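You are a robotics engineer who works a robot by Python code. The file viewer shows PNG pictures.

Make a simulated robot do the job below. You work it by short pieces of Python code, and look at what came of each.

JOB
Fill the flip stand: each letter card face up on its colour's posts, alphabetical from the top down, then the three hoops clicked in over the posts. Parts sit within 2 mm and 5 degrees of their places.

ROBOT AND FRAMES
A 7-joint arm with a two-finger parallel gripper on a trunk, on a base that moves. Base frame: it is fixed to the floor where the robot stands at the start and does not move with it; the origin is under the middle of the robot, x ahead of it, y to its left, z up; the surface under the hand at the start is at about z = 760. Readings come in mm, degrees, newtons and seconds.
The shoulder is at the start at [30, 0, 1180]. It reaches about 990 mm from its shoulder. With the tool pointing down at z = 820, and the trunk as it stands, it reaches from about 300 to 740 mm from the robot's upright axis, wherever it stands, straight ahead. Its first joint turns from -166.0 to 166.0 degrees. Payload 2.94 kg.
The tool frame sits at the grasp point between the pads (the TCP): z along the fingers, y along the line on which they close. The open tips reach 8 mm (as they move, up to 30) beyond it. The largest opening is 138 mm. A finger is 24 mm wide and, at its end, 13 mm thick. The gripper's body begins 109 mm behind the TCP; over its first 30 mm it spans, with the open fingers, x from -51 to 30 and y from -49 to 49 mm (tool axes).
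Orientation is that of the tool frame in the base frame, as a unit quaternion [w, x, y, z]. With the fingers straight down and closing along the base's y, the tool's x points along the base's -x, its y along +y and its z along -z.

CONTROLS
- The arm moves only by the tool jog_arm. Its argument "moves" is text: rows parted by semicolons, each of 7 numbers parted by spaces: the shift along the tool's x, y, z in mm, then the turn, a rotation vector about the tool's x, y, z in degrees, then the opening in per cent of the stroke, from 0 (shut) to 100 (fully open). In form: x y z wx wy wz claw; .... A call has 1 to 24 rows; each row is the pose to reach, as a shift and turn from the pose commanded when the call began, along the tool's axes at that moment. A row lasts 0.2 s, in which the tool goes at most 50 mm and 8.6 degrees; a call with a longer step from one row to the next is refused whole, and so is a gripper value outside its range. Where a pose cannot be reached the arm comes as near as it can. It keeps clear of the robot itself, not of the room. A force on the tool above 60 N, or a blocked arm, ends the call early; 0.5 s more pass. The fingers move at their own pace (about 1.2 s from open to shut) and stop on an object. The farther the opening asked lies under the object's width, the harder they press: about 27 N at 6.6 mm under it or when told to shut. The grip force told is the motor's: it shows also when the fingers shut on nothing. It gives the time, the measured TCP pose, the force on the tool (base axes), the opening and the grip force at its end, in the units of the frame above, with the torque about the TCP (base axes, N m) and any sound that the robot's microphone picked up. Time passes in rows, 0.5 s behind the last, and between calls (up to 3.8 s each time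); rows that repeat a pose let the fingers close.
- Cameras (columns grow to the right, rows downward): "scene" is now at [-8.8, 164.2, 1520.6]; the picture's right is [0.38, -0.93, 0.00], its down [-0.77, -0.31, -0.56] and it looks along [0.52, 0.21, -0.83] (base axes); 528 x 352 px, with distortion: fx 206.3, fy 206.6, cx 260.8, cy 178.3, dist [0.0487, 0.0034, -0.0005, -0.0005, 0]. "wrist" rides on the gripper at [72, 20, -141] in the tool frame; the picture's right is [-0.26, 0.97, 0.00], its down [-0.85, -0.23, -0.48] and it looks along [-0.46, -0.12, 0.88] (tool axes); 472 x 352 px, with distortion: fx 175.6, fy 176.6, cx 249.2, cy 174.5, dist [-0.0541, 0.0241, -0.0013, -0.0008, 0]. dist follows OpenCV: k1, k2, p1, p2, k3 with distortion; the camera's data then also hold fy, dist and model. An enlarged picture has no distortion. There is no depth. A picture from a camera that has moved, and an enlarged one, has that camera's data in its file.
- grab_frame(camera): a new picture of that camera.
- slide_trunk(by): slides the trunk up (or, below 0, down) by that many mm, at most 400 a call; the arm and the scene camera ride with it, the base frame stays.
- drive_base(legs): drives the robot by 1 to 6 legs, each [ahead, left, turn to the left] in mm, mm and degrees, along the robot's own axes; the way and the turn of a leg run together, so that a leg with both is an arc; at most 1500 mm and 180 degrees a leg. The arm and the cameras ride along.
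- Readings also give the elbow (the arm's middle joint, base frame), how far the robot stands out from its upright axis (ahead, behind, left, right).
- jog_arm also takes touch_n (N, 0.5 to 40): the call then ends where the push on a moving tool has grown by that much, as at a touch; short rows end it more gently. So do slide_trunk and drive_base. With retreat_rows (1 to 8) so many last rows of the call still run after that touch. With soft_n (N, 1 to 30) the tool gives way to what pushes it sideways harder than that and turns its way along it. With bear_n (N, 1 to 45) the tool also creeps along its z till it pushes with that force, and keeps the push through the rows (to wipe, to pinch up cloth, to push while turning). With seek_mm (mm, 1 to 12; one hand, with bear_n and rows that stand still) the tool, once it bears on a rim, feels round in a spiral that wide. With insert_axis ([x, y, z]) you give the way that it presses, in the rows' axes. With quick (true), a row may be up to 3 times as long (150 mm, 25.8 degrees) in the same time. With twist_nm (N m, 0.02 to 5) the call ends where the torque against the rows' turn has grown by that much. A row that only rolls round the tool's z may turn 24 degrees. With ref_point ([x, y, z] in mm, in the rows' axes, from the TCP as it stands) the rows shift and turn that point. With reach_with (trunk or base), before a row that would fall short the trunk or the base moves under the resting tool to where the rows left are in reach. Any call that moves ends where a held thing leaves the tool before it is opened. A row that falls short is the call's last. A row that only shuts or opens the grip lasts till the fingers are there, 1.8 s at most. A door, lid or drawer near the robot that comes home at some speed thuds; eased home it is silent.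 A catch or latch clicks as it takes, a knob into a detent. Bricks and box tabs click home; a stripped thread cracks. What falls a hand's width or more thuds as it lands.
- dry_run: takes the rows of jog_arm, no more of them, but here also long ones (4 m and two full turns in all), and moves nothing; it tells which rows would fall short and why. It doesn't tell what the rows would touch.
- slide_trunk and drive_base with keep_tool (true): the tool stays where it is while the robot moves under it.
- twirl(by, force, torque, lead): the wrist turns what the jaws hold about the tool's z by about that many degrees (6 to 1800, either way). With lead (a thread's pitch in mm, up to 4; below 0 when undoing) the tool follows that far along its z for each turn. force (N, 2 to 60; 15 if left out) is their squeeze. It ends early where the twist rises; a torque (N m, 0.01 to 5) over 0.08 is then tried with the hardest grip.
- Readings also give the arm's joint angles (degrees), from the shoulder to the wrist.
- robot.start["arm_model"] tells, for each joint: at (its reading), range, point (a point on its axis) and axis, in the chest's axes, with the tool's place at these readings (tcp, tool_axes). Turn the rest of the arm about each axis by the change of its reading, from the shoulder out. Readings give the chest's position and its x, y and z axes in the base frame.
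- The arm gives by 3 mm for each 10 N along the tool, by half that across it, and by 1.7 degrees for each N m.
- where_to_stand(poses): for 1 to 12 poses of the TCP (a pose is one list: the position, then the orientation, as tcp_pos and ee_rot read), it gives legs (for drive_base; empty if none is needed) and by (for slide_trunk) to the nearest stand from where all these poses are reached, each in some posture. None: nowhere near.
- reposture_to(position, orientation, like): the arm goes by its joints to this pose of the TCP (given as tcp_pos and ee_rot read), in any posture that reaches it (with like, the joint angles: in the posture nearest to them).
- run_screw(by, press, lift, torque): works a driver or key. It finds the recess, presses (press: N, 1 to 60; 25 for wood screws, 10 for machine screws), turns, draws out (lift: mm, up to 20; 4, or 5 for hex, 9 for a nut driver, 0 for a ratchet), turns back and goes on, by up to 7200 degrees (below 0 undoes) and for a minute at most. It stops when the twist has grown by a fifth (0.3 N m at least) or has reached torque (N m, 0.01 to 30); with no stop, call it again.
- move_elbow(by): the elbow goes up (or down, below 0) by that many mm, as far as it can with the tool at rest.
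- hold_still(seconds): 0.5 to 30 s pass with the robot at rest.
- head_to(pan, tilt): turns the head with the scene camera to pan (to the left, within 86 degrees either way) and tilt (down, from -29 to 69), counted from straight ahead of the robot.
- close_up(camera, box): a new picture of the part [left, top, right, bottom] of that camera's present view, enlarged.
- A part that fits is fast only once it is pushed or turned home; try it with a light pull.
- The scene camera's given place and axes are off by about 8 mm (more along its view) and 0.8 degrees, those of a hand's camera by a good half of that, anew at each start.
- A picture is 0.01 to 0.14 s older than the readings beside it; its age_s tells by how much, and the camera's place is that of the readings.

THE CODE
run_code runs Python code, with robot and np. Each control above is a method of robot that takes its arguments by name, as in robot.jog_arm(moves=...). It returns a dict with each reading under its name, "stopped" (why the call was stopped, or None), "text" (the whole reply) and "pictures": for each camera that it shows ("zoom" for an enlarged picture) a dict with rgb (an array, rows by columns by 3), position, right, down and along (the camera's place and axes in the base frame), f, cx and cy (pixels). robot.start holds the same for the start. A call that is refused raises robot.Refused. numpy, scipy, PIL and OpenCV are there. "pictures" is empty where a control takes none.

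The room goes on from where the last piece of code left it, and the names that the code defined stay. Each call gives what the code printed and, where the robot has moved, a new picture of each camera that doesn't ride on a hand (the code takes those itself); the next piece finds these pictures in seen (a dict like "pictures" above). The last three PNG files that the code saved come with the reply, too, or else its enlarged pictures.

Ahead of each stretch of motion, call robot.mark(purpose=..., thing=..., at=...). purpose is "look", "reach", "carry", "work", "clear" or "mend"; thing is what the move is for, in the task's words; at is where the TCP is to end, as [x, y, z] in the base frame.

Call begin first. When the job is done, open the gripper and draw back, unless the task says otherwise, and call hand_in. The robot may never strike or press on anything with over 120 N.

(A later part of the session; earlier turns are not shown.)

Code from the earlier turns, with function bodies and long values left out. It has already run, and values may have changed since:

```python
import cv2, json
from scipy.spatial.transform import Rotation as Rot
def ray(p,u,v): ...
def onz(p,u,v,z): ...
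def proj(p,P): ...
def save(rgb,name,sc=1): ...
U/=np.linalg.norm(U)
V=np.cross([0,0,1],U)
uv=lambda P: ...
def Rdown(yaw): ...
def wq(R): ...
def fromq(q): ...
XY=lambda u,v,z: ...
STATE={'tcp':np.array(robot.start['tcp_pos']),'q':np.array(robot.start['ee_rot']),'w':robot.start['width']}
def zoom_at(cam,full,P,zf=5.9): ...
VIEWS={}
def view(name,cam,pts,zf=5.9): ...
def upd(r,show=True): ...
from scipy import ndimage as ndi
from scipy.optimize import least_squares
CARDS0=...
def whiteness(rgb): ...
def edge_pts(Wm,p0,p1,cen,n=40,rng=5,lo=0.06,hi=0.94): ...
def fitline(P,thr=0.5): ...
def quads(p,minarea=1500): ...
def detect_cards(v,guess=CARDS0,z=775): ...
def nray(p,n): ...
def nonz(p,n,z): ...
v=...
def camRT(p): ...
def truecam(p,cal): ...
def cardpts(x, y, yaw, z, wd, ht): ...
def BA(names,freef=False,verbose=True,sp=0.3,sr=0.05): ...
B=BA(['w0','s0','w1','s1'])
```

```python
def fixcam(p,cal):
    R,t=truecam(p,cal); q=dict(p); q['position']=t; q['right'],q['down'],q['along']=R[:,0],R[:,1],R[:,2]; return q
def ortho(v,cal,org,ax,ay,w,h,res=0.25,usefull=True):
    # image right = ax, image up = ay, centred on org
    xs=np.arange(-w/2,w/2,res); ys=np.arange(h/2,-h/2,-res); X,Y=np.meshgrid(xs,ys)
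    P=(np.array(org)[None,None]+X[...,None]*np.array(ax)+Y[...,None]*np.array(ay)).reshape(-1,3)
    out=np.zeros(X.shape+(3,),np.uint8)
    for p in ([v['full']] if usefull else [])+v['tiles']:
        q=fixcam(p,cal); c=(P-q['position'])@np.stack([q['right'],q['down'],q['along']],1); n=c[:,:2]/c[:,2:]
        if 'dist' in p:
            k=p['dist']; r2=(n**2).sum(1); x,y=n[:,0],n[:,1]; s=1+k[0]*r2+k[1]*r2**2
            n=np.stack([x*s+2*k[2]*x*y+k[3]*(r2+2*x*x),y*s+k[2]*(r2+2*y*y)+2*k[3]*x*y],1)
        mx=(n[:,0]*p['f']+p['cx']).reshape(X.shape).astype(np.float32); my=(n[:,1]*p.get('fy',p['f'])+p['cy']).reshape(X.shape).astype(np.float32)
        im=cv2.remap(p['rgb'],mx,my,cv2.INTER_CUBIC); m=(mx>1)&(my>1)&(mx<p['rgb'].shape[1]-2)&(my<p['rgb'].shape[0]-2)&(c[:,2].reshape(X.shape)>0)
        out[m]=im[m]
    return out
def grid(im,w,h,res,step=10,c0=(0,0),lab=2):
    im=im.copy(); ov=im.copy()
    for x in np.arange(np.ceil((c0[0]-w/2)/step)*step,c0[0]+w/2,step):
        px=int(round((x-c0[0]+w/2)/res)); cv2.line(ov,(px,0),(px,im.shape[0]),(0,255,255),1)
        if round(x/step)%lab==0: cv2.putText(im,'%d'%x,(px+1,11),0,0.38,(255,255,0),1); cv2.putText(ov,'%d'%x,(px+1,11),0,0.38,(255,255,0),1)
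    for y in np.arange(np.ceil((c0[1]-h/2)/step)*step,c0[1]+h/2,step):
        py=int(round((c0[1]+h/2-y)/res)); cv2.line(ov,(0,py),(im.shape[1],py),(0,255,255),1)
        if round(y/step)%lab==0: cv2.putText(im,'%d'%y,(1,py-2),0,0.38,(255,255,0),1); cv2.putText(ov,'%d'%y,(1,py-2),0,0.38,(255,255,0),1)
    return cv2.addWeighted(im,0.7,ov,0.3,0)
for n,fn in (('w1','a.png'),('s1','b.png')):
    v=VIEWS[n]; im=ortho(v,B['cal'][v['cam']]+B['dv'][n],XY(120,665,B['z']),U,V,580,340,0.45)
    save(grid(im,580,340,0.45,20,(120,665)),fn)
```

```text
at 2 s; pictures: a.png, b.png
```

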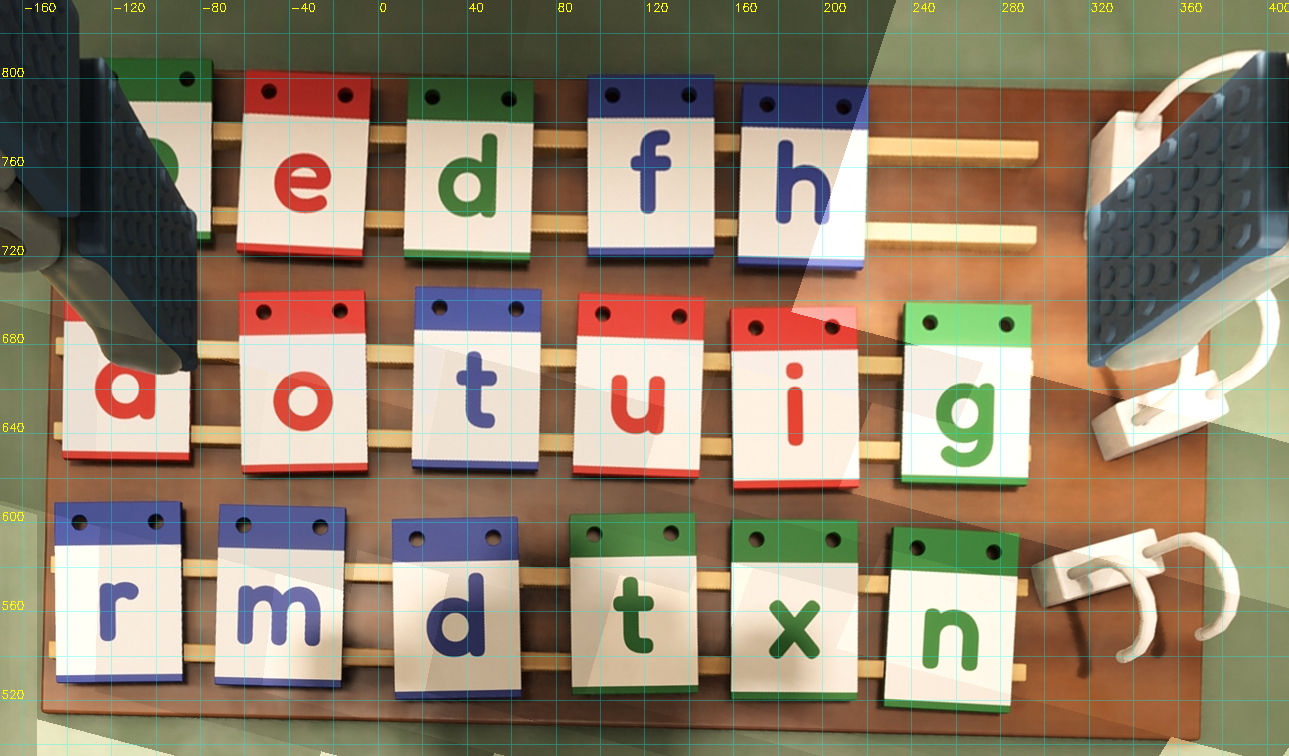

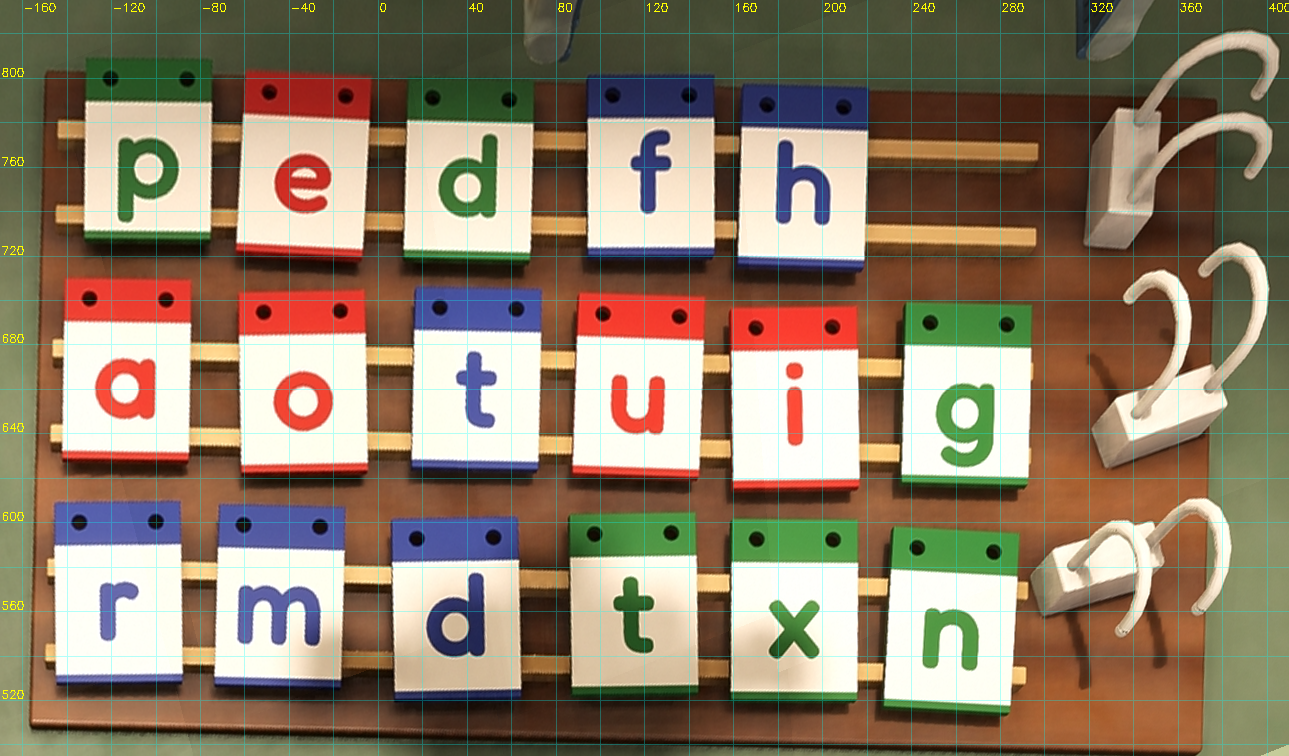

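```python
from scipy.spatial.transform import Slerp
CMD={'p':STATE['tcp'].copy(),'R':Rdown(25.93),'claw':100.}
def rounded(pts,rad):
    pts=[np.array(p,float) for p in pts]; out=[pts[0]]
    if np.isscalar(rad): rad=[rad]*(len(pts)-2)
    for i in range(1,len(pts)-1):
        a,b,c=pts[i-1],pts[i],pts[i+1]; la,lc=np.linalg.norm(a-b),np.linalg.norm(c-b)
        ra,rc=(rad[i-1],rad[i-1]) if np.isscalar(rad[i-1]) else rad[i-1]
        ra=min(ra,la*(1 if i==1 else .5)); rc=min(rc,lc*(1 if i==len(pts)-2 else .5))
        p0=b+(a-b)/max(la,1e-9)*ra; p2=b+(c-b)/max(lc,1e-9)*rc
        for t in np.linspace(0,1,20): out.append((1-t)**2*p0+2*t*(1-t)*b+t*t*p2)
    out.append(pts[-1]); return np.array(out)
def profile(L,ang,vmax=44,acc=11,wmax=8.0,nmin=2,accend=None):
    accend=accend or acc
    for n in range(nmin,60):
        st=np.array([min(vmax,acc*(i+.6),accend*(n-i-.4)) for i in range(n)])
        if st.sum()>=L and ang/max(n-1,1)<=wmax*0.92: break
    return np.cumsum(st)/st.sum()
def plan(pts,R1=None,claw=None,rad=30,vmax=44,acc=11,accend=None,rotspan=(0,1),clawspan=(0,1),nmin=2):
    path=rounded([CMD['p']]+list(pts),rad); s=np.r_[0,np.cumsum(np.linalg.norm(np.diff(path,axis=0),axis=1))]
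    R1=CMD['R'] if R1 is None else R1; rv=(CMD['R'].inv()*R1).as_rotvec(); ang=np.degrees(np.linalg.norm(rv))
    f=profile(s[-1],ang/(rotspan[1]-rotspan[0]),vmax,acc,accend=accend,nmin=nmin); n=len(f); claw=CMD['claw'] if claw is None else claw
    rows=[]
    for i,x in enumerate(f):
        p=np.array([np.interp(x*s[-1],s,path[:,k]) for k in range(3)]); t=(i+1)/n
        tr=np.clip((t-rotspan[0])/(rotspan[1]-rotspan[0]),0,1); tc=np.clip((t-clawspan[0])/(clawspan[1]-clawspan[0]),0,1)
        rows.append((p,CMD['R']*Rot.from_rotvec(rv*tr),CMD['claw']+(claw-CMD['claw'])*tc))
    return rows
def rowtext(rows):
    Ri=CMD['R'].inv()
    return '; '.join(' '.join('%.3f'%x for x in np.r_[Ri.apply(p-CMD['p']),np.degrees((Ri*R).as_rotvec()),c]) for p,R,c in rows)
def yawof(R):
    x=-R.apply([1,0,0]); return np.degrees(np.arctan2(x[1],x[0]))
def brief(r):
    Rm=fromq(r['ee_rot']); e=np.array(r['tcp_pos'])-CMD['p']
    print('t',r['time'],'tcp',r['tcp_pos'],'err',e.round(2),'rot err',np.degrees((Rm*CMD['R'].inv()).as_rotvec()).round(2),'F',r['wrist_force'],'w',r['width'],'grip',r['finger_force'],'stop',r['stopped'])
    known=('time','tcp_pos','ee_rot','wrist_force','wrist_torque','width','finger_force','joint angles','elbow','trunk travel','robot x','stands out','chest ','head pan')
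    ex=[l for l in r['text'].split('\n') if not l.startswith(known)]
    if ex: print('   ',ex)
def run(rows,**kw):
    r=robot.jog_arm(moves=rowtext(rows),**kw); upd(r,False)
    if not r['stopped']: CMD['p'],CMD['R'],CMD['claw']=rows[-1][0].copy(),rows[-1][1],rows[-1][2]
    else: CMD['p']=STATE['tcp'].copy(); CMD['R']=rows[-1][1]; CMD['claw']=rows[-1][2]
    brief(r); return r
def mark(purpose,thing,at): robot.mark(purpose=purpose,thing=thing,at=[round(float(x),1) for x in at])
c_=B['cards']['Bt']; tgt=np.array([c_[0],c_[1],835.])
rows=plan([tgt+[0,0,50],tgt],Rdown(c_[2]),claw=46,rad=50)
print(len(rows),robot.dry_run(moves=rowtext(rows))['text'])
mark('reach','blue letter card t',[c_[0],c_[1],795])
r=run(rows); print(r['text'])
```

```text
10 every row is in reach
t 4.3 tcp [610.5, 247.1, 834.3] err [-0.48  1.31 -0.7 ] rot err [-0.16  0.2  -0.14] F [0.0, 0.2, -0.7] w 63.0 grip 0.0 stop None
    ["joints allow a turn about the tool's z of: [220.0, -220.0]"]
time: 4.3
tcp_pos: [610.5, 247.1, 834.3]
ee_rot: [-0.002, -0.212, 0.977, -0.001]
wrist_force: [0.0, 0.2, -0.7]
wrist_torque: [-0.02, -0.04, 0.01]
width: 63.0
finger_force: 0.0
joint angles: [-0.3, 50.0, -0.7, 98.0, 1.1, 32.2, 0.4]
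elbow: [418.1, 154.5, 1384.7]
joints allow a turn about the tool's z of: [220.0, -220.0]
trunk travel left (down, up): [-400.0, 54.0]
robot x, y, heading: [121.9, 7.7, 25.9]
stands out: [593.0, 283.0, 283.0, 283.0]
chest position: [124.3, 10.1, 1180.4]
chest axes: [[0.8992, 0.4375, -0.0001], [-0.4375, 0.8992, 0.0], [0.0001, 0.0, 1.0]]
head pan, tilt: [22.3, 55.9]
at 4 s; pictures: scene
```

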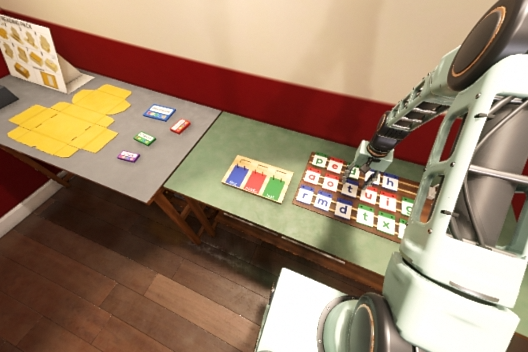

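```python
def cardc(k): c_=B['cards'][k]; return np.array([c_[0],c_[1],B['z']])
v=view('w2','wrist',[cardc(k) for k in ['Bt','Ro','Ru','Bd','Gt','Bm','Gd','Bf','Ri','Gx','Ra','Br','Re','Bh']],zf=4)
detect_cards(v); print(v['cards'].keys())
save(v['full']['rgb'],'a.png',2)
Rm=fromq(STATE['q'])
fl=zoom_at('wrist',v['full'],STATE['tcp']+Rm.apply([0,34,12])); fr=zoom_at('wrist',v['full'],STATE['tcp']+Rm.apply([0,-34,12]))
v['tiles']+= [fl,fr]
save(np.vstack([fl['rgb'],fr['rgb']]),'b.png',2)
v=view('s2','scene',[cardc(k) for k in ['Bm','Re','Gt','Bt']]+[STATE['tcp']])
detect_cards(v); print(v['cards'].keys())
save(v['tiles'][-1]['rgb'],'c.png',2.5)
```

```text
dict_keys(['Gd', 'Ri', 'Gx', 'Ra'])
dict_keys(['Ro', 'Br', 'Bm', 'Re', 'Ra', 'Ri', 'Gt', 'Gx', 'Gn'])
at 4 s; pictures: a.png, b.png, c.png
```

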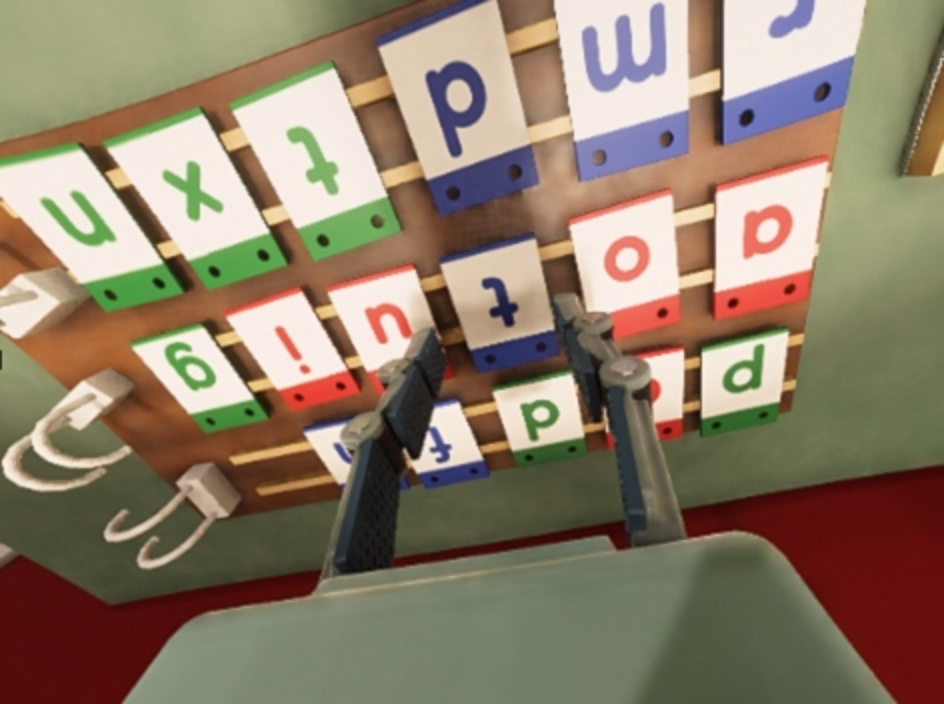

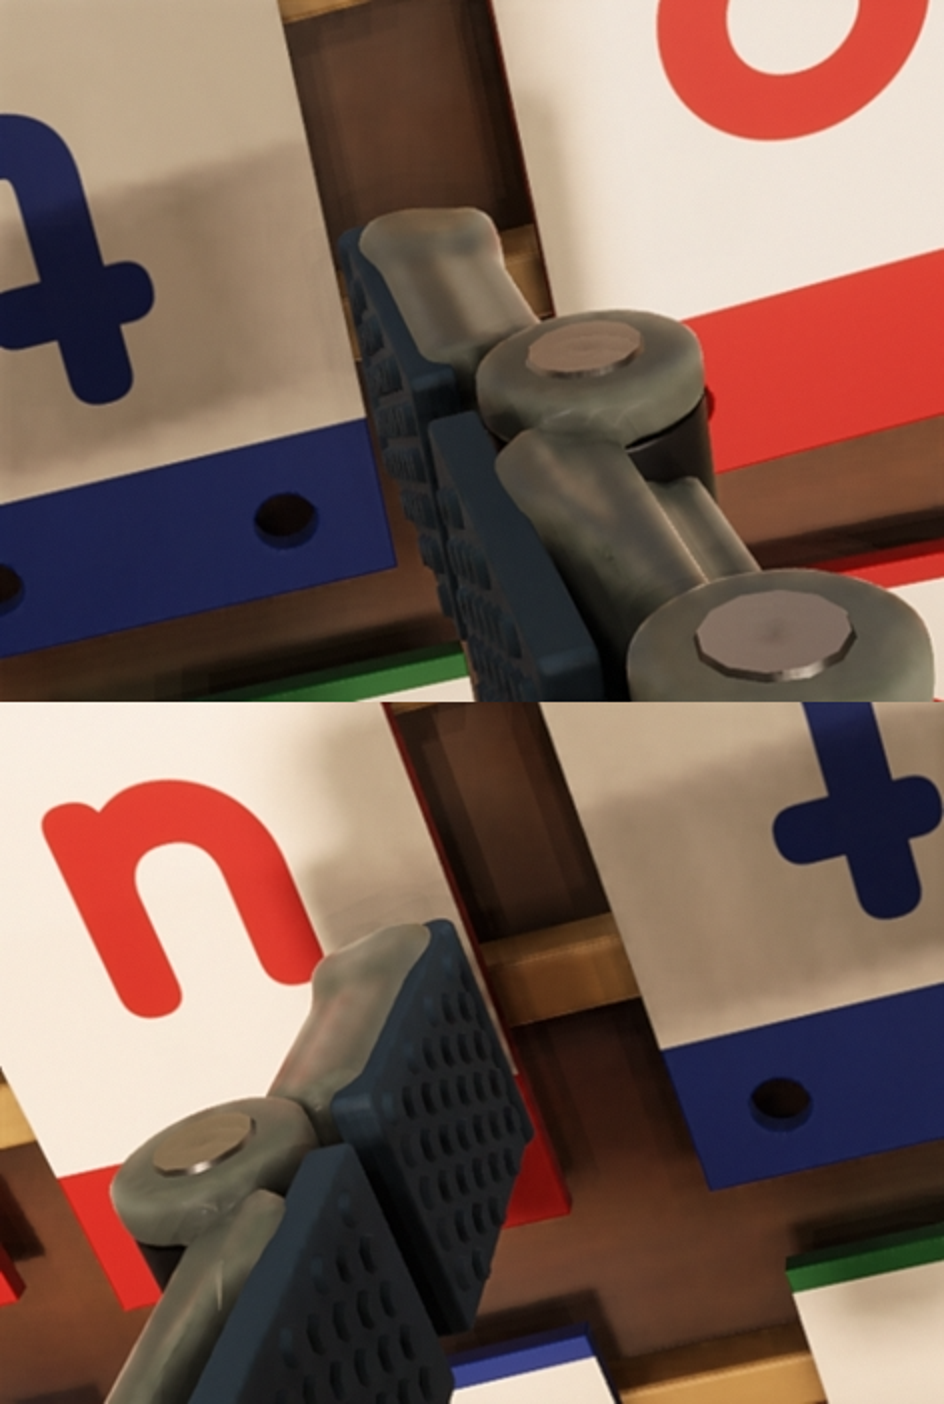

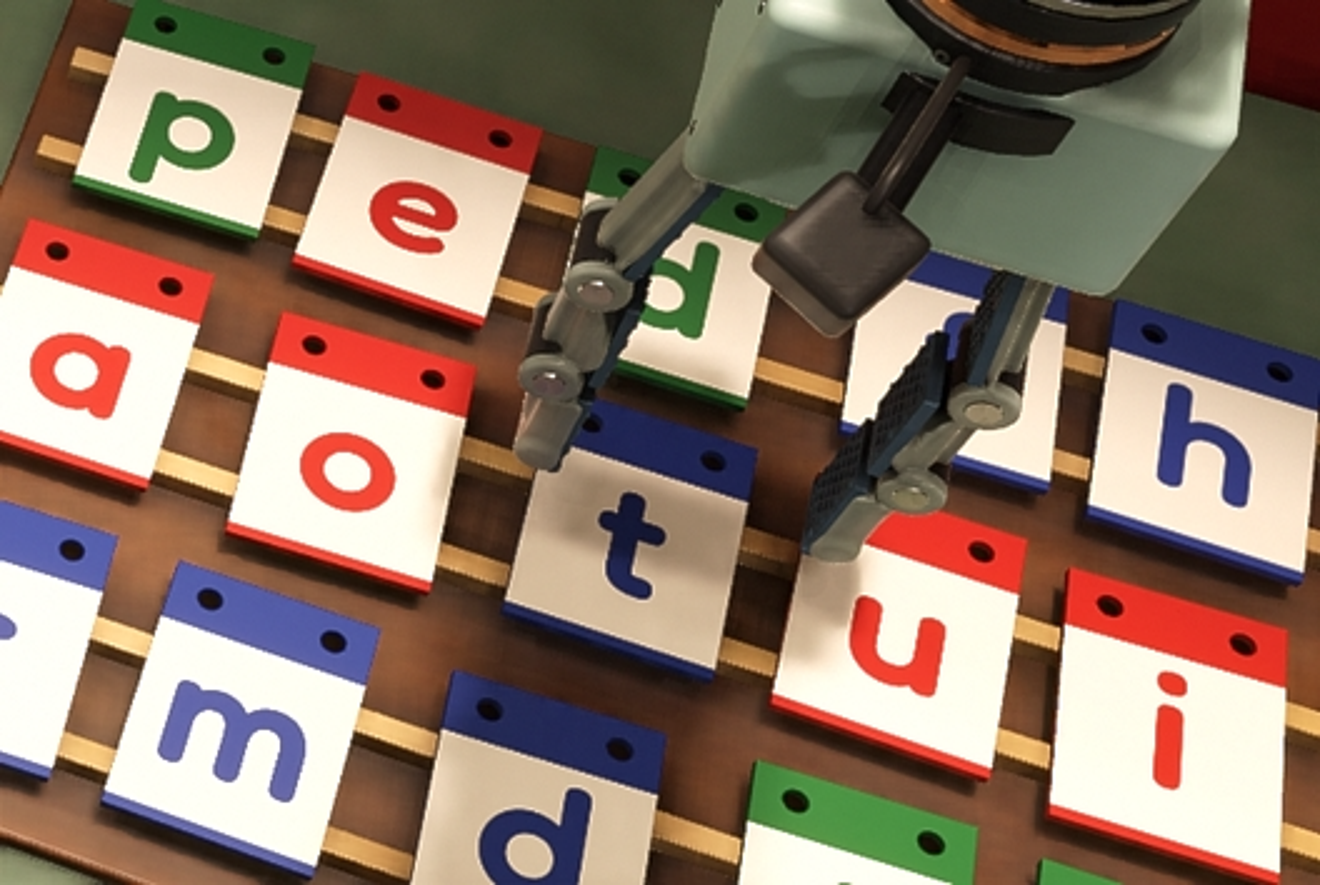

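```python
def edge_obs(v,cal,segs,chan=whiteness,rng=7,mincover=12,thr=0.5,pol=1):
    """segs: list of (id,P0,P1,Pinside) in 3D; returns [(id,n0,n1)] in normalised image coordinates"""
    out=[]
    for p in v['tiles']:
        q=fixcam(p,cal); Wm=None
        for sid,P0,P1,Pc in segs:
            a,b,cc=proj(q,[P0,P1,Pc]); H,Wd=p['rgb'].shape[:2]
            if ((np.array([P0,P1])-q['position'])@q['along']).min()<20: continue
            ts=np.linspace(0,1,30)[:,None]; pts=a+(b-a)*ts
            if ((pts[:,0]>8)&(pts[:,0]<Wd-8)&(pts[:,1]>8)&(pts[:,1]<H-8)).sum()<12: continue
            if Wm is None: Wm=pol*chan(p['rgb'])
            P=edge_pts(Wm,a,b,cc,n=50,rng=rng)
            if len(P)<mincover: continue
            l,inl=fitline(P,thr); Q=P[inl]
            d=(b-a)/np.linalg.norm(b-a)
            if inl.sum()<mincover or abs(l[:2]@d)>0.06: continue
            Q=Q-np.outer(Q@l[:2]+l[2],l[:2]); s=Q@d; e0,e1=Q[np.argsort(s)[len(s)//5]],Q[np.argsort(s)[-1-len(s)//5]]
            out.append((sid,(e0-[p['cx'],p['cy']])/p['f'],(e1-[p['cx'],p['cy']])/p['f']))
    return out
def cardsegs(k,P): return [((k,i),P[i],P[(i+1)%4],P.mean(0)) for i in range(4)]
def lineres(R,t,P0,P1,n):
    a=(P0-t)@R; b=(P1-t)@R; l=np.cross(a,b); l=l/np.linalg.norm(l[...,:2],axis=-1,keepdims=True)
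    return l[...,0]*n[...,0]+l[...,1]*n[...,1]+l[...,2]
B=BA(['w0','s0','w1','s1','w2','s2'])
def redetect(n,skip=()):
    v=VIEWS[n]; segs=[]
    for k,c_ in B['cards'].items():
        if k not in skip: segs+=cardsegs(k,cardpts(*c_,B['z'],B['wd'],B['ht']))
    v['edges']=edge_obs(v,B['cal'][v['cam']]+B['dv'].get(n,0),segs,rng=5); return len(v['edges'])
for n in VIEWS: print(n,redetect(n))
def BAe(names,sp=0.3,sr=0.05,freef=False):
    cn=sorted(B['cards']); nn=len(names)
    x0=np.r_[B['cal']['wrist'],B['cal']['scene'],B['z'],B['wd'],B['ht'],0,0,np.zeros(6*nn),np.array([B['cards'][k] for k in cn]).ravel()]
    def unpack(x):
        return {'wrist':x[:6],'scene':x[6:12]},x[12],x[13],x[14],{'wrist':x[15],'scene':x[16]},x[17:17+6*nn].reshape(-1,6),x[17+6*nn:].reshape(-1,3)
    ob={n:(np.array([cn.index(e[0][0]) for e in VIEWS[n]['edges']]),np.array([e[0][1] for e in VIEWS[n]['edges']]),np.array([e[1] for e in VIEWS[n]['edges']]),np.array([e[2] for e in VIEWS[n]['edges']])) for n in names}
    def res(x,ret=False):
        cal,z,wd,ht,ff,dv,cp=unpack(x); out=[]; PP=np.array([cardpts(*c,z,wd,ht) for c in cp])
        for i,n in enumerate(names):
            v=VIEWS[n]; R,t=truecam(v['full'],cal[v['cam']]+dv[i]); ci,ei,n0,n1=ob[n]; s=1+ff[v['cam']]
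            P0,P1=PP[ci,ei],PP[ci,(ei+1)%4]
            out.append(np.r_[lineres(R,t,P0,P1,n0/s),lineres(R,t,P0,P1,n1/s)]/0.0004)
        if ret: return out
        out+=[cal['wrist']/[3,3,5,.4,.4,.4],cal['scene']/[6,6,10,.7,.7,.7],(dv/[sp,sp,sp,sr,sr,sr]).ravel(),np.array([ff['wrist'],ff['scene']])/(0.01 if freef else 1e-5)]
        return np.concatenate(out)
    so=least_squares(res,x0,loss='cauchy',f_scale=1.5,x_scale='jac'); cal,z,wd,ht,ff,dv,cp=unpack(so.x)
    sd=np.sqrt(np.diag(np.linalg.inv(so.jac.T@so.jac)))
    print('cost',so.cost,'wrist',cal['wrist'].round(2),sd[:6].round(2),'\nscene',cal['scene'].round(2),sd[6:12].round(2),'\nz,w,h',z,wd,ht,sd[12:15].round(2),ff)
    for n,d_,o in zip(names,dv,res(so.x,True)): print(n,d_.round(2),'med',np.median(abs(o)).round(2),(abs(o)>3).sum(),len(o))
    return dict(cal=cal,z=z,wd=wd,ht=ht,ff=ff,dv=dict(zip(names,dv)),cards=dict(zip(cn,cp)))
B=BAe(['w0','s0','w1','s1','w2','s2'])
```

```text
cost 1061.9717799119862 wrist [ 1.91 -3.9  -8.62  0.05  0.03 -0.14] [1.68 2.51 4.73 0.04 0.09 0.16] 
scene [ 1.26 -2.55 15.84 -0.19 -0.32  0.94] [1.1  2.89 4.39 0.05 0.11 0.16] 
z,w,h 781.478716160284 55.951663071432925 57.25521988535577 [5.23 0.09 0.1 ] {'wrist': np.float64(-3.572949351678813e-08), 'scene': np.float64(7.225860319253011e-08)}
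w0 [-0.04 -0.23  0.28  0.01 -0.1   0.04] rms 0.28
s0 [-0.03 -0.1   0.15  0.03 -0.02 -0.01] rms 0.21
w1 [ 0.2   0.72 -0.48 -0.04  0.05 -0.03] rms 0.3
s1 [ 0.12  0.09  0.08 -0.01  0.    0.  ] rms 0.18
w2 [-0.14 -0.31  0.1   0.03  0.03 -0.01] rms 0.34
s2 [-0.09  0.01 -0.23 -0.02  0.02  0.01] rms 34.21
w0 134
s0 201
w1 225
s1 239
w2 109
s2 189
cost 93.90307066745439 wrist [  2.77  -2.52 -13.57   0.05   0.09  -0.2 ] [1.92 3.82 7.61 0.04 0.1  0.18] 
scene [ 0.7  -4.29 11.8  -0.15 -0.36  0.87] [1.   4.57 7.05 0.04 0.12 0.17] 
z,w,h 786.8444844779392 55.875691063891 57.205686407370244 [8.47 0.1  0.1 ] {'wrist': np.float64(-7.38310783435687e-08), 'scene': np.float64(1.258422788143101e-08)}
w0 [-0.09 -0.19  0.15 -0.02 -0.16  0.05] med 0.24 0 268
s0 [-0.03 -0.14  0.15  0.02 -0.01  0.  ] med 0.14 0 402
w1 [ 0.2   1.28 -0.33 -0.02  0.02 -0.04] med 0.25 0 450
s1 [ 0.06  0.07 -0.07 -0.01  0.   -0.  ] med 0.09 0 478
w2 [-0.06  0.    0.07  0.05  0.01 -0.01] med 0.24 3 218
s2 [-0.03  0.05 -0.06 -0.01  0.01  0.  ] med 0.09 0 378
at 4 s; pictures: none, as the robot has not moved
```

```python
def crop(p,x0,y0,w_,h_,sc,gamma=1.0):
    im=p['rgb'][y0:y0+h_,x0:x0+w_].astype(float)/255; im=(im**gamma*255).astype(np.uint8)
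    im=cv2.resize(im,None,fx=sc,fy=sc,interpolation=cv2.INTER_CUBIC); ov=im.copy()
    for x in range((x0//10+1)*10,x0+w_,10):
        px=int((x-x0+.5)*sc-.5); cv2.line(ov,(px,0),(px,im.shape[0]),(0,255,255),1)
        if x%20==0:
            for o in (im,ov): cv2.putText(o,str(x),(px+1,11),0,0.4,(255,255,0),1)
    for y in range((y0//10+1)*10,y0+h_,10):
        py=int((y-y0+.5)*sc-.5); cv2.line(ov,(0,py),(im.shape[1],py),(0,255,255),1)
        if y%20==0:
            for o in (im,ov): cv2.putText(o,str(y),(1,py-2),0,0.4,(255,255,0),1)
    return cv2.addWeighted(im,.78,ov,.22,0)
sz=VIEWS['s2']['tiles'][-1]
save(crop(sz,190,95,220,140,6,0.7),'a.png')
save(crop(fl,155,90,200,140,6,0.7),'b.png')
save(crop(fr,60,95,220,160,6,0.7),'c.png')
```

```text
at 4 s; pictures: a.png, b.png, c.png
```

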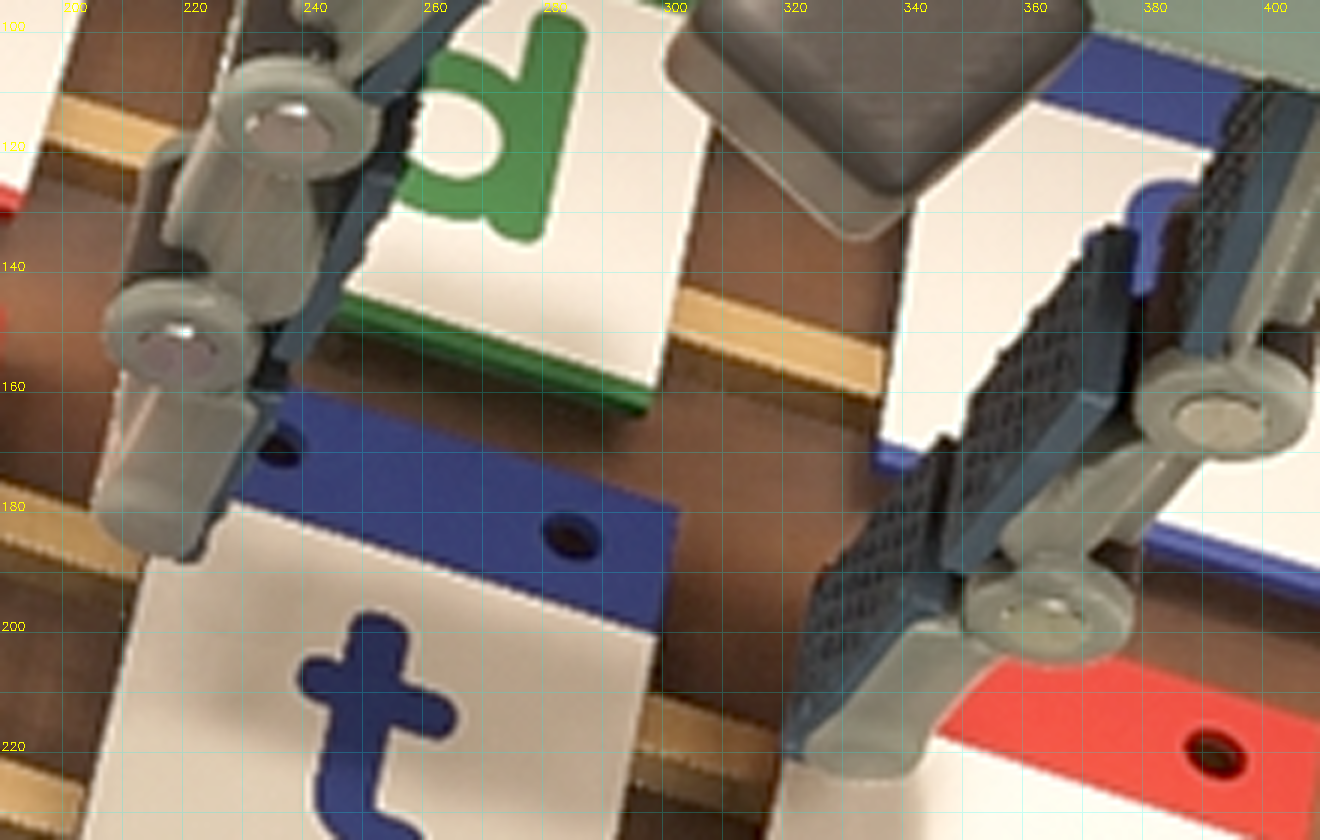

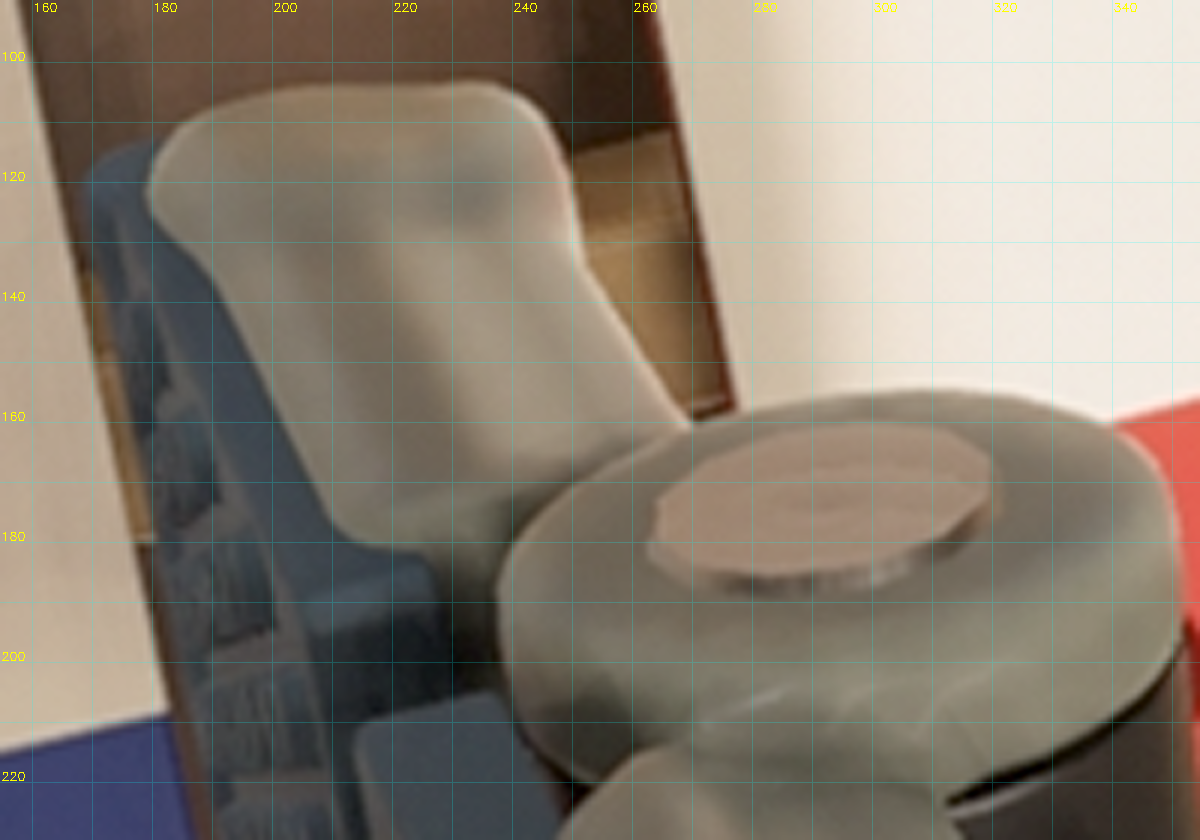

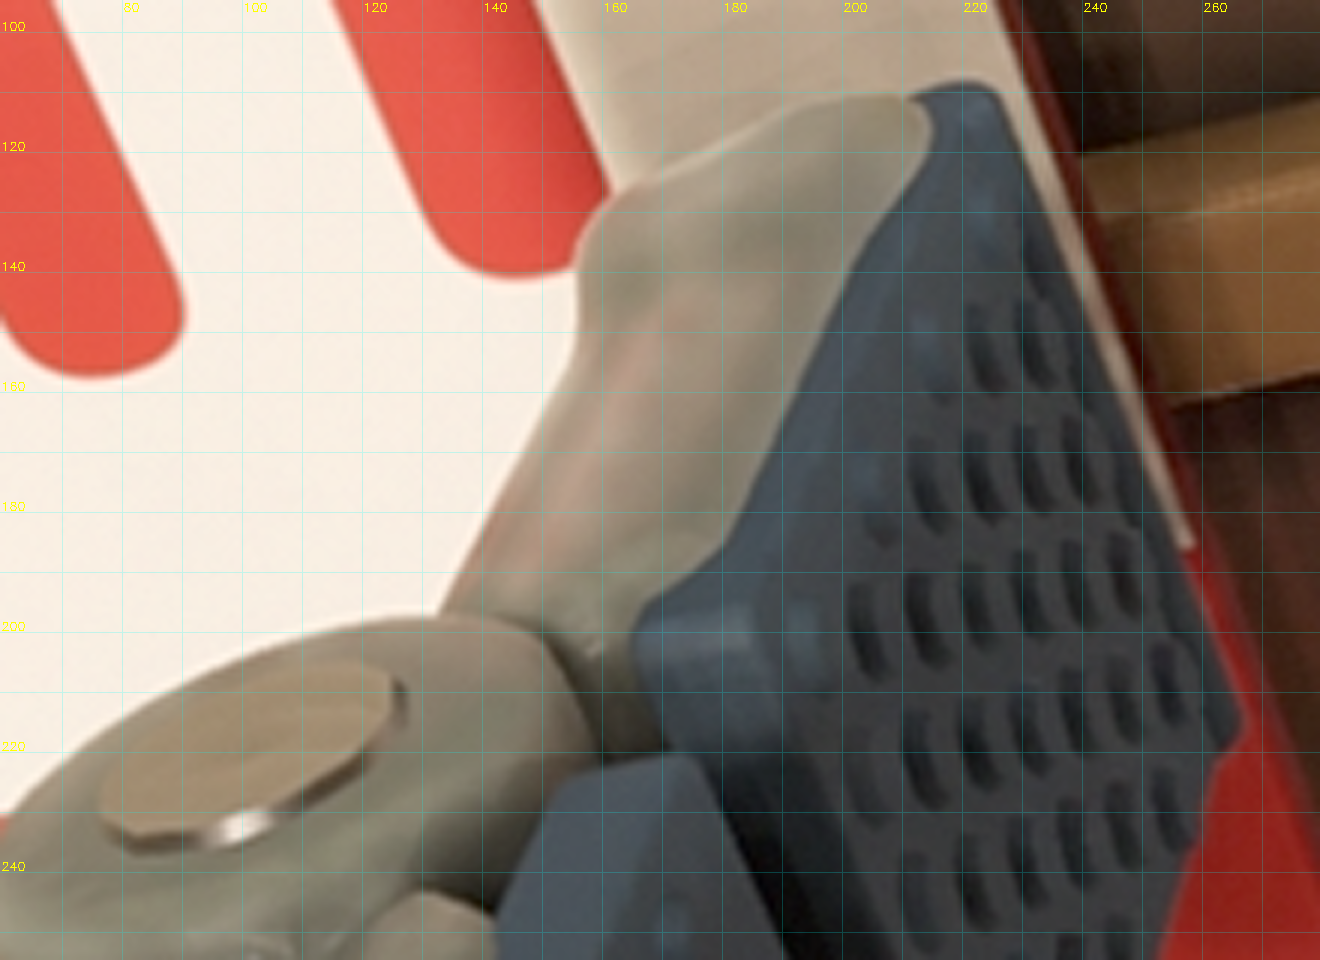

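```python
def tri(rays):
    A=np.zeros((3,3)); b=np.zeros(3)
    for o,d in rays: M=np.eye(3)-np.outer(d,d); A+=M; b+=M@o
    X=np.linalg.solve(A,b); return X,[round(float(np.linalg.norm(np.cross(X-o,d))),2) for o,d in rays]
def calof(n): return B['cal'][VIEWS[n]['cam']]+B['dv'].get(n,0)
# nominal mount from readings
for n in ('w0','w1','w2'):
    v=VIEWS[n]; R,t=camRT(v['full']); Rt=fromq(v['q']); print(Rt.inv().apply(t-v['tcp']).round(2),(Rt.inv()*Rot.from_matrix(R)).as_rotvec(degrees=True).round(3))
v=VIEWS['w2']; Rt=fromq(v['q']); T=lambda X:Rt.inv().apply(X-v['tcp']).round(2)
L_,R_,S_=fixcam(fl,calof('w2')),fixcam(fr,calof('w2')),fixcam(sz,calof('s2'))
for nm,pw,a_,b_ in [('Lcap',L_,(291.7,173.2),(219.2,152.2)),('Rcap',R_,(100.8,219.6),(363.7,197.6)),('Lcap2',L_,(387.7,315.5),(237.8,116.3)),
   ('Ltip',L_,(168,117),(223,188)),('Rtip',R_,(224.5,107),(319.5,220.5)),('Rtipfar',R_,(268,216),(324,192))]:
    X,er=tri([ray(pw,*a_),ray(S_,*b_)]); print(nm,T(X),er,X.round(1))
```

```text
[  70.4   18.9 -141.4] [-19.978 -25.92  102.661]
[  72.5    18.58 -139.8 ] [-19.811 -26.101 102.879]
[  73.12   17.26 -141.6 ] [-19.969 -25.972 102.787]
Lcap [ 14.97  45.21 -18.22] [0.39, 0.39] [578.2 282.1 852.5]
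Rcap [ 15.93 -44.06 -19.81] [0.21, 0.21] [614.3 200.5 854.2]
Lcap2 [ 14.57  46.23 -57.07] [0.17, 0.17] [578.3 283.3 891.4]
Ltip [14.05 31.64 17.49] [0.17, 0.17] [584.5 270.  816.8]
Rtip [ 13.42 -31.75  19.61] [0.05, 0.05] [611.4 212.6 814.8]
Rtipfar [-11.15 -31.6   20.28] [0.21, 0.21] [633.7 222.9 814. ]
at 4 s; pictures: none, as the robot has not moved
```

```python
# rotation tool<-camera (nominal, from the exact start pose) 
R0c,t0c=camRT(VIEWS['w0']['full']); R_tc=Rdown(0).inv().as_matrix()@R0c; print(Rot.from_matrix(R_tc).as_rotvec(degrees=True))
def toolR(p): return Rot.from_matrix(camRT(p)[0]@R_tc.T)
t_tc=np.array([71.7,19.6,-140.8])
def toolP(p): return camRT(p)[1]-toolR(p).apply(t_tc)
for n in ('w0','w1','w2'):
    p=VIEWS[n]['full']; print(n,toolP(p).round(2),VIEWS[n]['tcp'],(toolR(p)*Rdown(yawof(toolR(p))).inv()).as_rotvec(degrees=True).round(2),yawof(toolR(p)))
p=VIEWS['w2']['full']; Rt=toolR(p); Pt=toolP(p)
def fres(x):
    x0,y0,zt,xc,yc,zc,hw=x; W=lambda a:Pt+Rt.apply(a); o=[]
    for pw,P,a_,b_ in [(L_,[xc,y0+yc,zc],(291.7,173.2),(219.2,152.2)),(R_,[xc,y0-yc,zc],(100.8,219.6),(363.7,197.6)),
        (L_,[x0+12,y0+hw,zt],(168,117),(223,188)),(R_,[x0+12,y0-hw,zt],(224.5,107),(319.5,220.5)),(R_,[x0-12,y0-hw,zt],(268,216),(324,192))]:
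        o+=list((proj(pw,W(P))[0]-a_)/1.0)+list((proj(S_,W(P))[0]-b_)/0.7)
    return np.r_[o,(hw-31.5)/0.2]
so=least_squares(fres,[0,0,20,15,44,-19,31.5]); print(so.x.round(2),so.fun.round(1))
FO=np.array(so.x[:3]); print('tips',Pt+Rt.apply(FO),'card',B['cards']['Bt'],B['z'])
c_=B['cards']['Bt']; b_=np.array([np.cos(np.radians(c_[2])),np.sin(np.radians(c_[2])),0]); a_=np.array([b_[1],-b_[0],0])
d_=Pt+Rt.apply(FO)-cardc('Bt'); print('tips in card frame',d_@a_,d_@b_,d_[2])
for n,fn in (('w2','a.png'),('s2','b.png')):
    im=ortho(VIEWS[n],calof(n),cardc('Bt'),a_,b_,120,110,0.12); save(grid(im,120,110,0.12,5),fn)
```

```text
[-19.97787543 -25.92036216 102.66133535]
w0 [ 431.8  -28.8 1066.1] [ 430.5  -28.1 1065.5] [0. 0. 0.] -0.0
w1 [ 522.81  171.65 1065.23] [ 522.9  173.6 1066.2] [-0.14 -0.05  0.  ] 25.75034072590443
w2 [610.26 244.22 835.14] [610.5 247.1 834.3] [-0.16  0.18  0.  ] 24.352990666778634
[  0.39   2.66  19.29  13.9   44.77 -17.54  31.45] [ 0.4  0.9  0.9  1.2 -0.3 -0.2 -0.4  1.4  0.4  0.1 -0.2  0.9  0.8 -0.2
 -0.1 -0.9 -0.6 -0.4  1.1 -0.6 -0.3]
tips [608.74249892 246.4336185  815.85210293] card [599.68178904 246.80916987  24.60157324] 786.8444844779392
tips in card frame 4.11348627176476 8.081876826418059 29.007618449075267
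at 4 s; pictures: a.png, b.png
```

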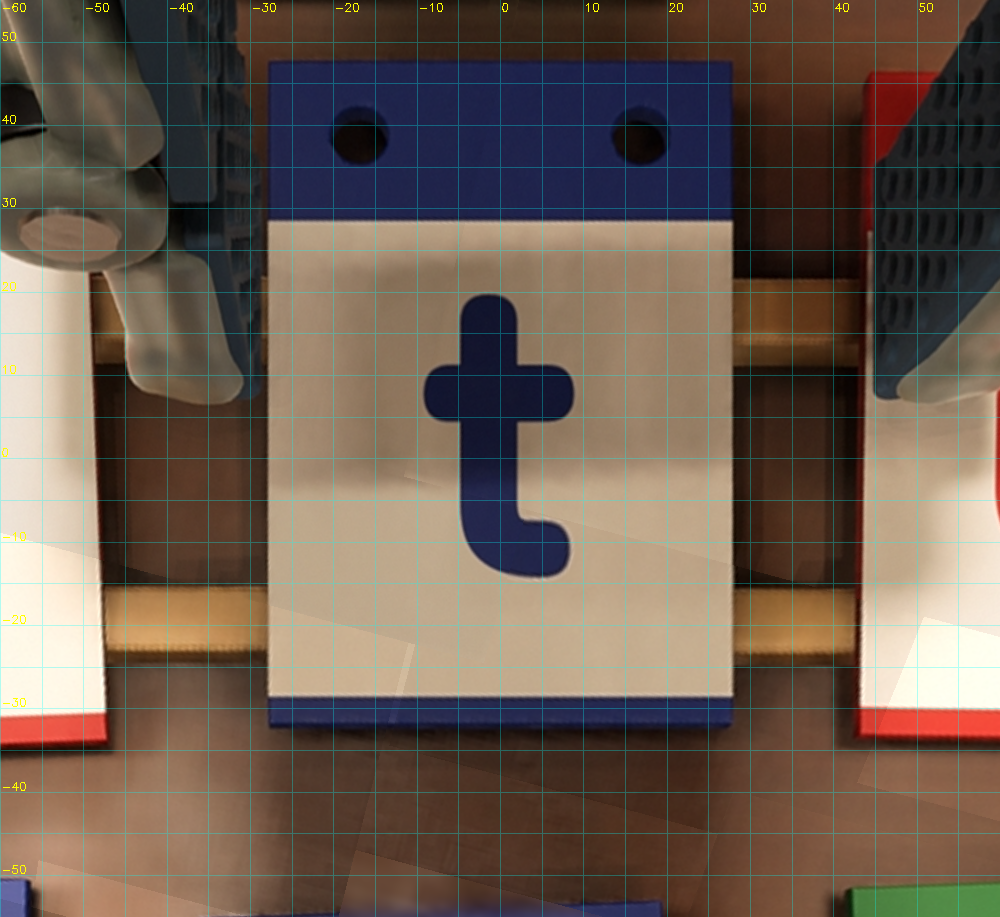

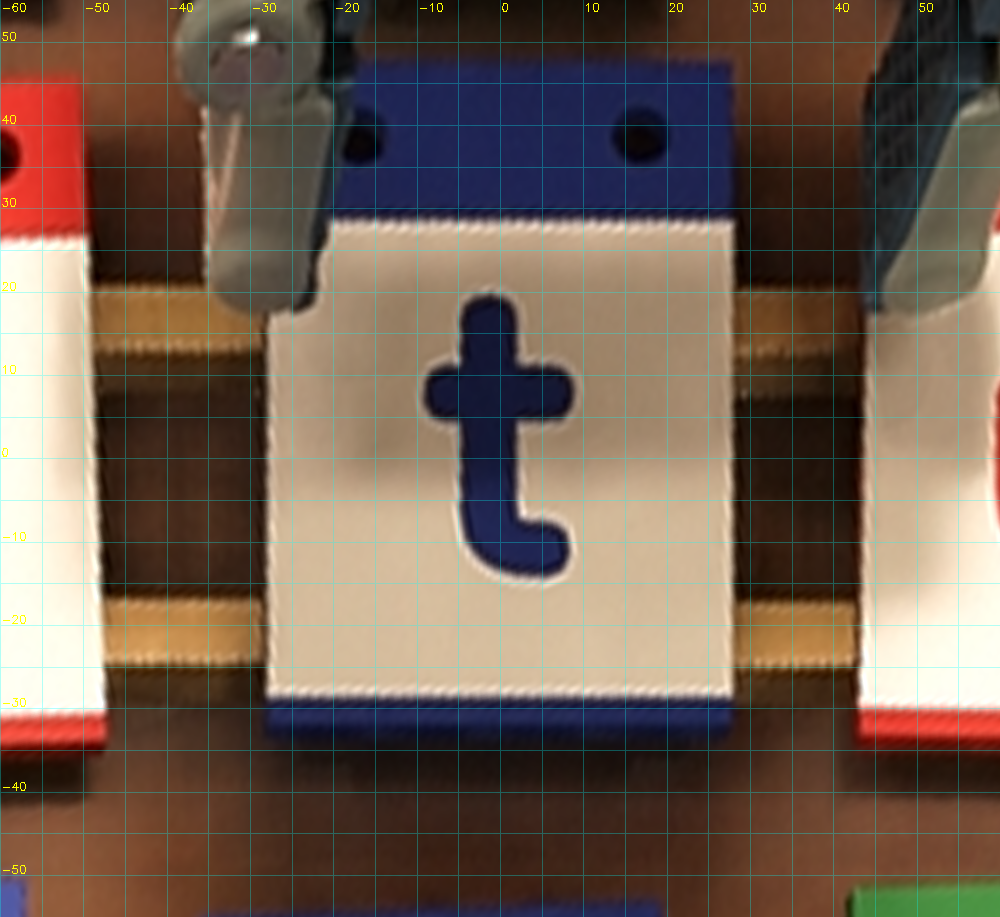

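```python
TIP=29.0
WT=(B['cal']['wrist']+B['dv']['w2'])[:3]+R_tc.T@(np.array([0,0,TIP])-FO); print(WT)
def BAe(names,sp=0.4,sr=0.06,freef=False,st=0.3):
    cn=sorted(B['cards']); nn=len(names)
    x0=np.r_[B['cal']['wrist'],B['cal']['scene'],B['z'],B['wd'],B['ht'],0,0,np.zeros(6*nn),np.array([B['cards'][k] for k in cn]).ravel()]
    def unpack(x):
        return {'wrist':x[:6],'scene':x[6:12]},x[12],x[13],x[14],{'wrist':x[15],'scene':x[16]},x[17:17+6*nn].reshape(-1,6),x[17+6*nn:].reshape(-1,3)
    ob={n:(np.array([cn.index(e[0][0]) for e in VIEWS[n]['edges']]),np.array([e[0][1] for e in VIEWS[n]['edges']]),np.array([e[1] for e in VIEWS[n]['edges']]),np.array([e[2] for e in VIEWS[n]['edges']])) for n in names}
    def res(x,ret=False):
        cal,z,wd,ht,ff,dv,cp=unpack(x); out=[]; PP=np.array([cardpts(*c,z,wd,ht) for c in cp])
        for i,n in enumerate(names):
            v=VIEWS[n]; R,t=truecam(v['full'],cal[v['cam']]+dv[i]); ci,ei,n0,n1=ob[n]; s=1+ff[v['cam']]
            P0,P1=PP[ci,ei],PP[ci,(ei+1)%4]
            out.append(np.r_[lineres(R,t,P0,P1,n0/s),lineres(R,t,P0,P1,n1/s)]/0.0004)
        if ret: return out
        out+=[(cal['wrist']-np.r_[WT,0,0,0])/[st,st,st,.4,.4,.4],cal['scene']/[6,6,10,.7,.7,.7],(dv/[sp,sp,sp,sr,sr,sr]).ravel(),np.array([ff['wrist'],ff['scene']])/(0.01 if freef else 1e-5)]
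        return np.concatenate(out)
    def loss(z):
        n=sum(2*len(ob[k][0]) for k in names); r=np.vstack([z,np.ones_like(z),np.zeros_like(z)])
        r[0,:n]=np.log1p(z[:n]); r[1,:n]=1/(1+z[:n]); r[2,:n]=-1/(1+z[:n])**2; return r
    so=least_squares(res,x0,loss=loss,f_scale=1.5,x_scale='jac'); cal,z,wd,ht,ff,dv,cp=unpack(so.x)
    sd=np.sqrt(np.diag(np.linalg.inv(so.jac.T@so.jac)))
    print('cost',so.cost,'wrist',cal['wrist'].round(2),sd[:6].round(2),'\nscene',cal['scene'].round(2),sd[6:12].round(2),'\nz,w,h',z,wd,ht,sd[12:15].round(2),ff)
    for n,d_,o in zip(names,dv,res(so.x,True)): print(n,d_.round(2),'med',np.median(abs(o)).round(2),(abs(o)>3).sum(),len(o))
    return dict(cal=cal,z=z,wd=wd,ht=ht,ff=ff,dv=dict(zip(names,dv)),cards=dict(zip(cn,cp)))
B=BAe(['w0','s0','w1','s1','w2','s2'])
def axes(yaw):
    b=np.array([np.cos(np.radians(yaw)),np.sin(np.radians(yaw)),0]); return np.array([b[1],-b[0],0]),b
def wcal(): return np.r_[WT,B['cal']['wrist'][3:]]
def tips(v): return toolP(v['full'])+toolR(v['full']).apply([0,0,TIP])
def fit_card(v,init,tilt=False,verbose=True):
    """pose of a card's white face as this wrist view sees it: x,y,z,yaw(,tilts)"""
    cal=wcal() if v['cam']=='wrist' else B['cal']['scene']; R,t=truecam(v['full'],cal); x=np.r_[init,0,0][:6].astype(float); x00=x.copy()
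    def PP(x):
        P=cardpts(x[0],x[1],x[3],x[2],B['wd'],B['ht']); a,b=axes(x[3]); c=P.mean(0)
        return c+Rot.from_rotvec(np.radians(x[4]*a+x[5]*b)).apply(P-c)
    for rng in (22,8,4):
        E=edge_obs(v,cal,cardsegs('c',PP(x)),rng=rng)
        if len({e[0][1] for e in E})<3: print('few edges',rng,len(E)); return None
        ei=np.array([e[0][1] for e in E]); n0=np.array([e[1] for e in E]); n1=np.array([e[2] for e in E])
        def res(x):
            P=PP(x); P0,P1=P[ei],P[(ei+1)%4]
            return np.r_[lineres(R,t,P0,P1,n0)/.0004,lineres(R,t,P0,P1,n1)/.0004,x[4:]/(2 if tilt else 0.01),(x[:4]-x00[:4])/10]
        so=least_squares(res,x,loss='soft_l1',f_scale=1.5); x=so.x
    if verbose: print('fit',x.round(2),'edges',np.bincount(ei,minlength=4),'maxres',abs(so.fun[:2*len(E)]).max().round(1))
    return x
def rel(v,x):
    a,b=axes(x[3]); d=tips(v)-x[:3]; return np.array([d@a,d@b,d[2],(yawof(toolR(v['full']))-x[3]+180)%360-180])
v=VIEWS['w2']; c_=B['cards']['Bt']; x=fit_card(v,[c_[0],c_[1],B['z'],c_[2]]); print(rel(v,x), c_,B['z'])
x=fit_card(v,[c_[0],c_[1],B['z'],c_[2]],tilt=True); print(rel(v,x))
```

```text
[ 0.22258648 -6.19431734 -4.44485521]
cost 94.83749432980943 wrist [ 0.28 -6.25 -4.49  0.05 -0.02 -0.07] [0.3  0.3  0.3  0.04 0.06 0.09] 
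scene [ 1.8   1.5  19.13 -0.14 -0.28  0.99] [0.73 0.62 0.83 0.04 0.07 0.09] 
z,w,h 776.3424198062136 55.96818435402487 57.30194797259313 [0.61 0.08 0.08] {'wrist': np.float64(-9.336813680462928e-08), 'scene': np.float64(2.8322937630660444e-08)}
w0 [ 0.07 -0.32  0.18 -0.02 -0.11  0.05] med 0.23 0 268
s0 [ 0.03 -0.31  0.35  0.02 -0.01  0.  ] med 0.14 0 402
w1 [ 0.24  0.6  -0.6  -0.03  0.06 -0.04] med 0.24 0 450
s1 [ 0.05  0.18 -0.18 -0.01 -0.    0.  ] med 0.09 0 478
w2 [-0.2  -0.38  0.33  0.05  0.05 -0.01] med 0.25 3 218
s2 [-0.07  0.14 -0.15 -0.01  0.01  0.01] med 0.09 0 378
fit [601.55 244.22 776.66  24.42   0.     0.  ] edges [6 3 2 3] maxres 1.0
[ 3.63339742  7.82000661 29.48142514 -0.06526288] [601.04222774 244.17594744  24.45480019] 776.3424198062136
fit [6.0159e+02 2.4422e+02 7.7645e+02 2.4440e+01 3.3000e-01 2.0000e-02] edges [6 3 2 3] maxres 0.8
[ 3.6184809   7.7783836  29.68923367 -0.08527901]
at 4 s; pictures: none, as the robot has not moved
```

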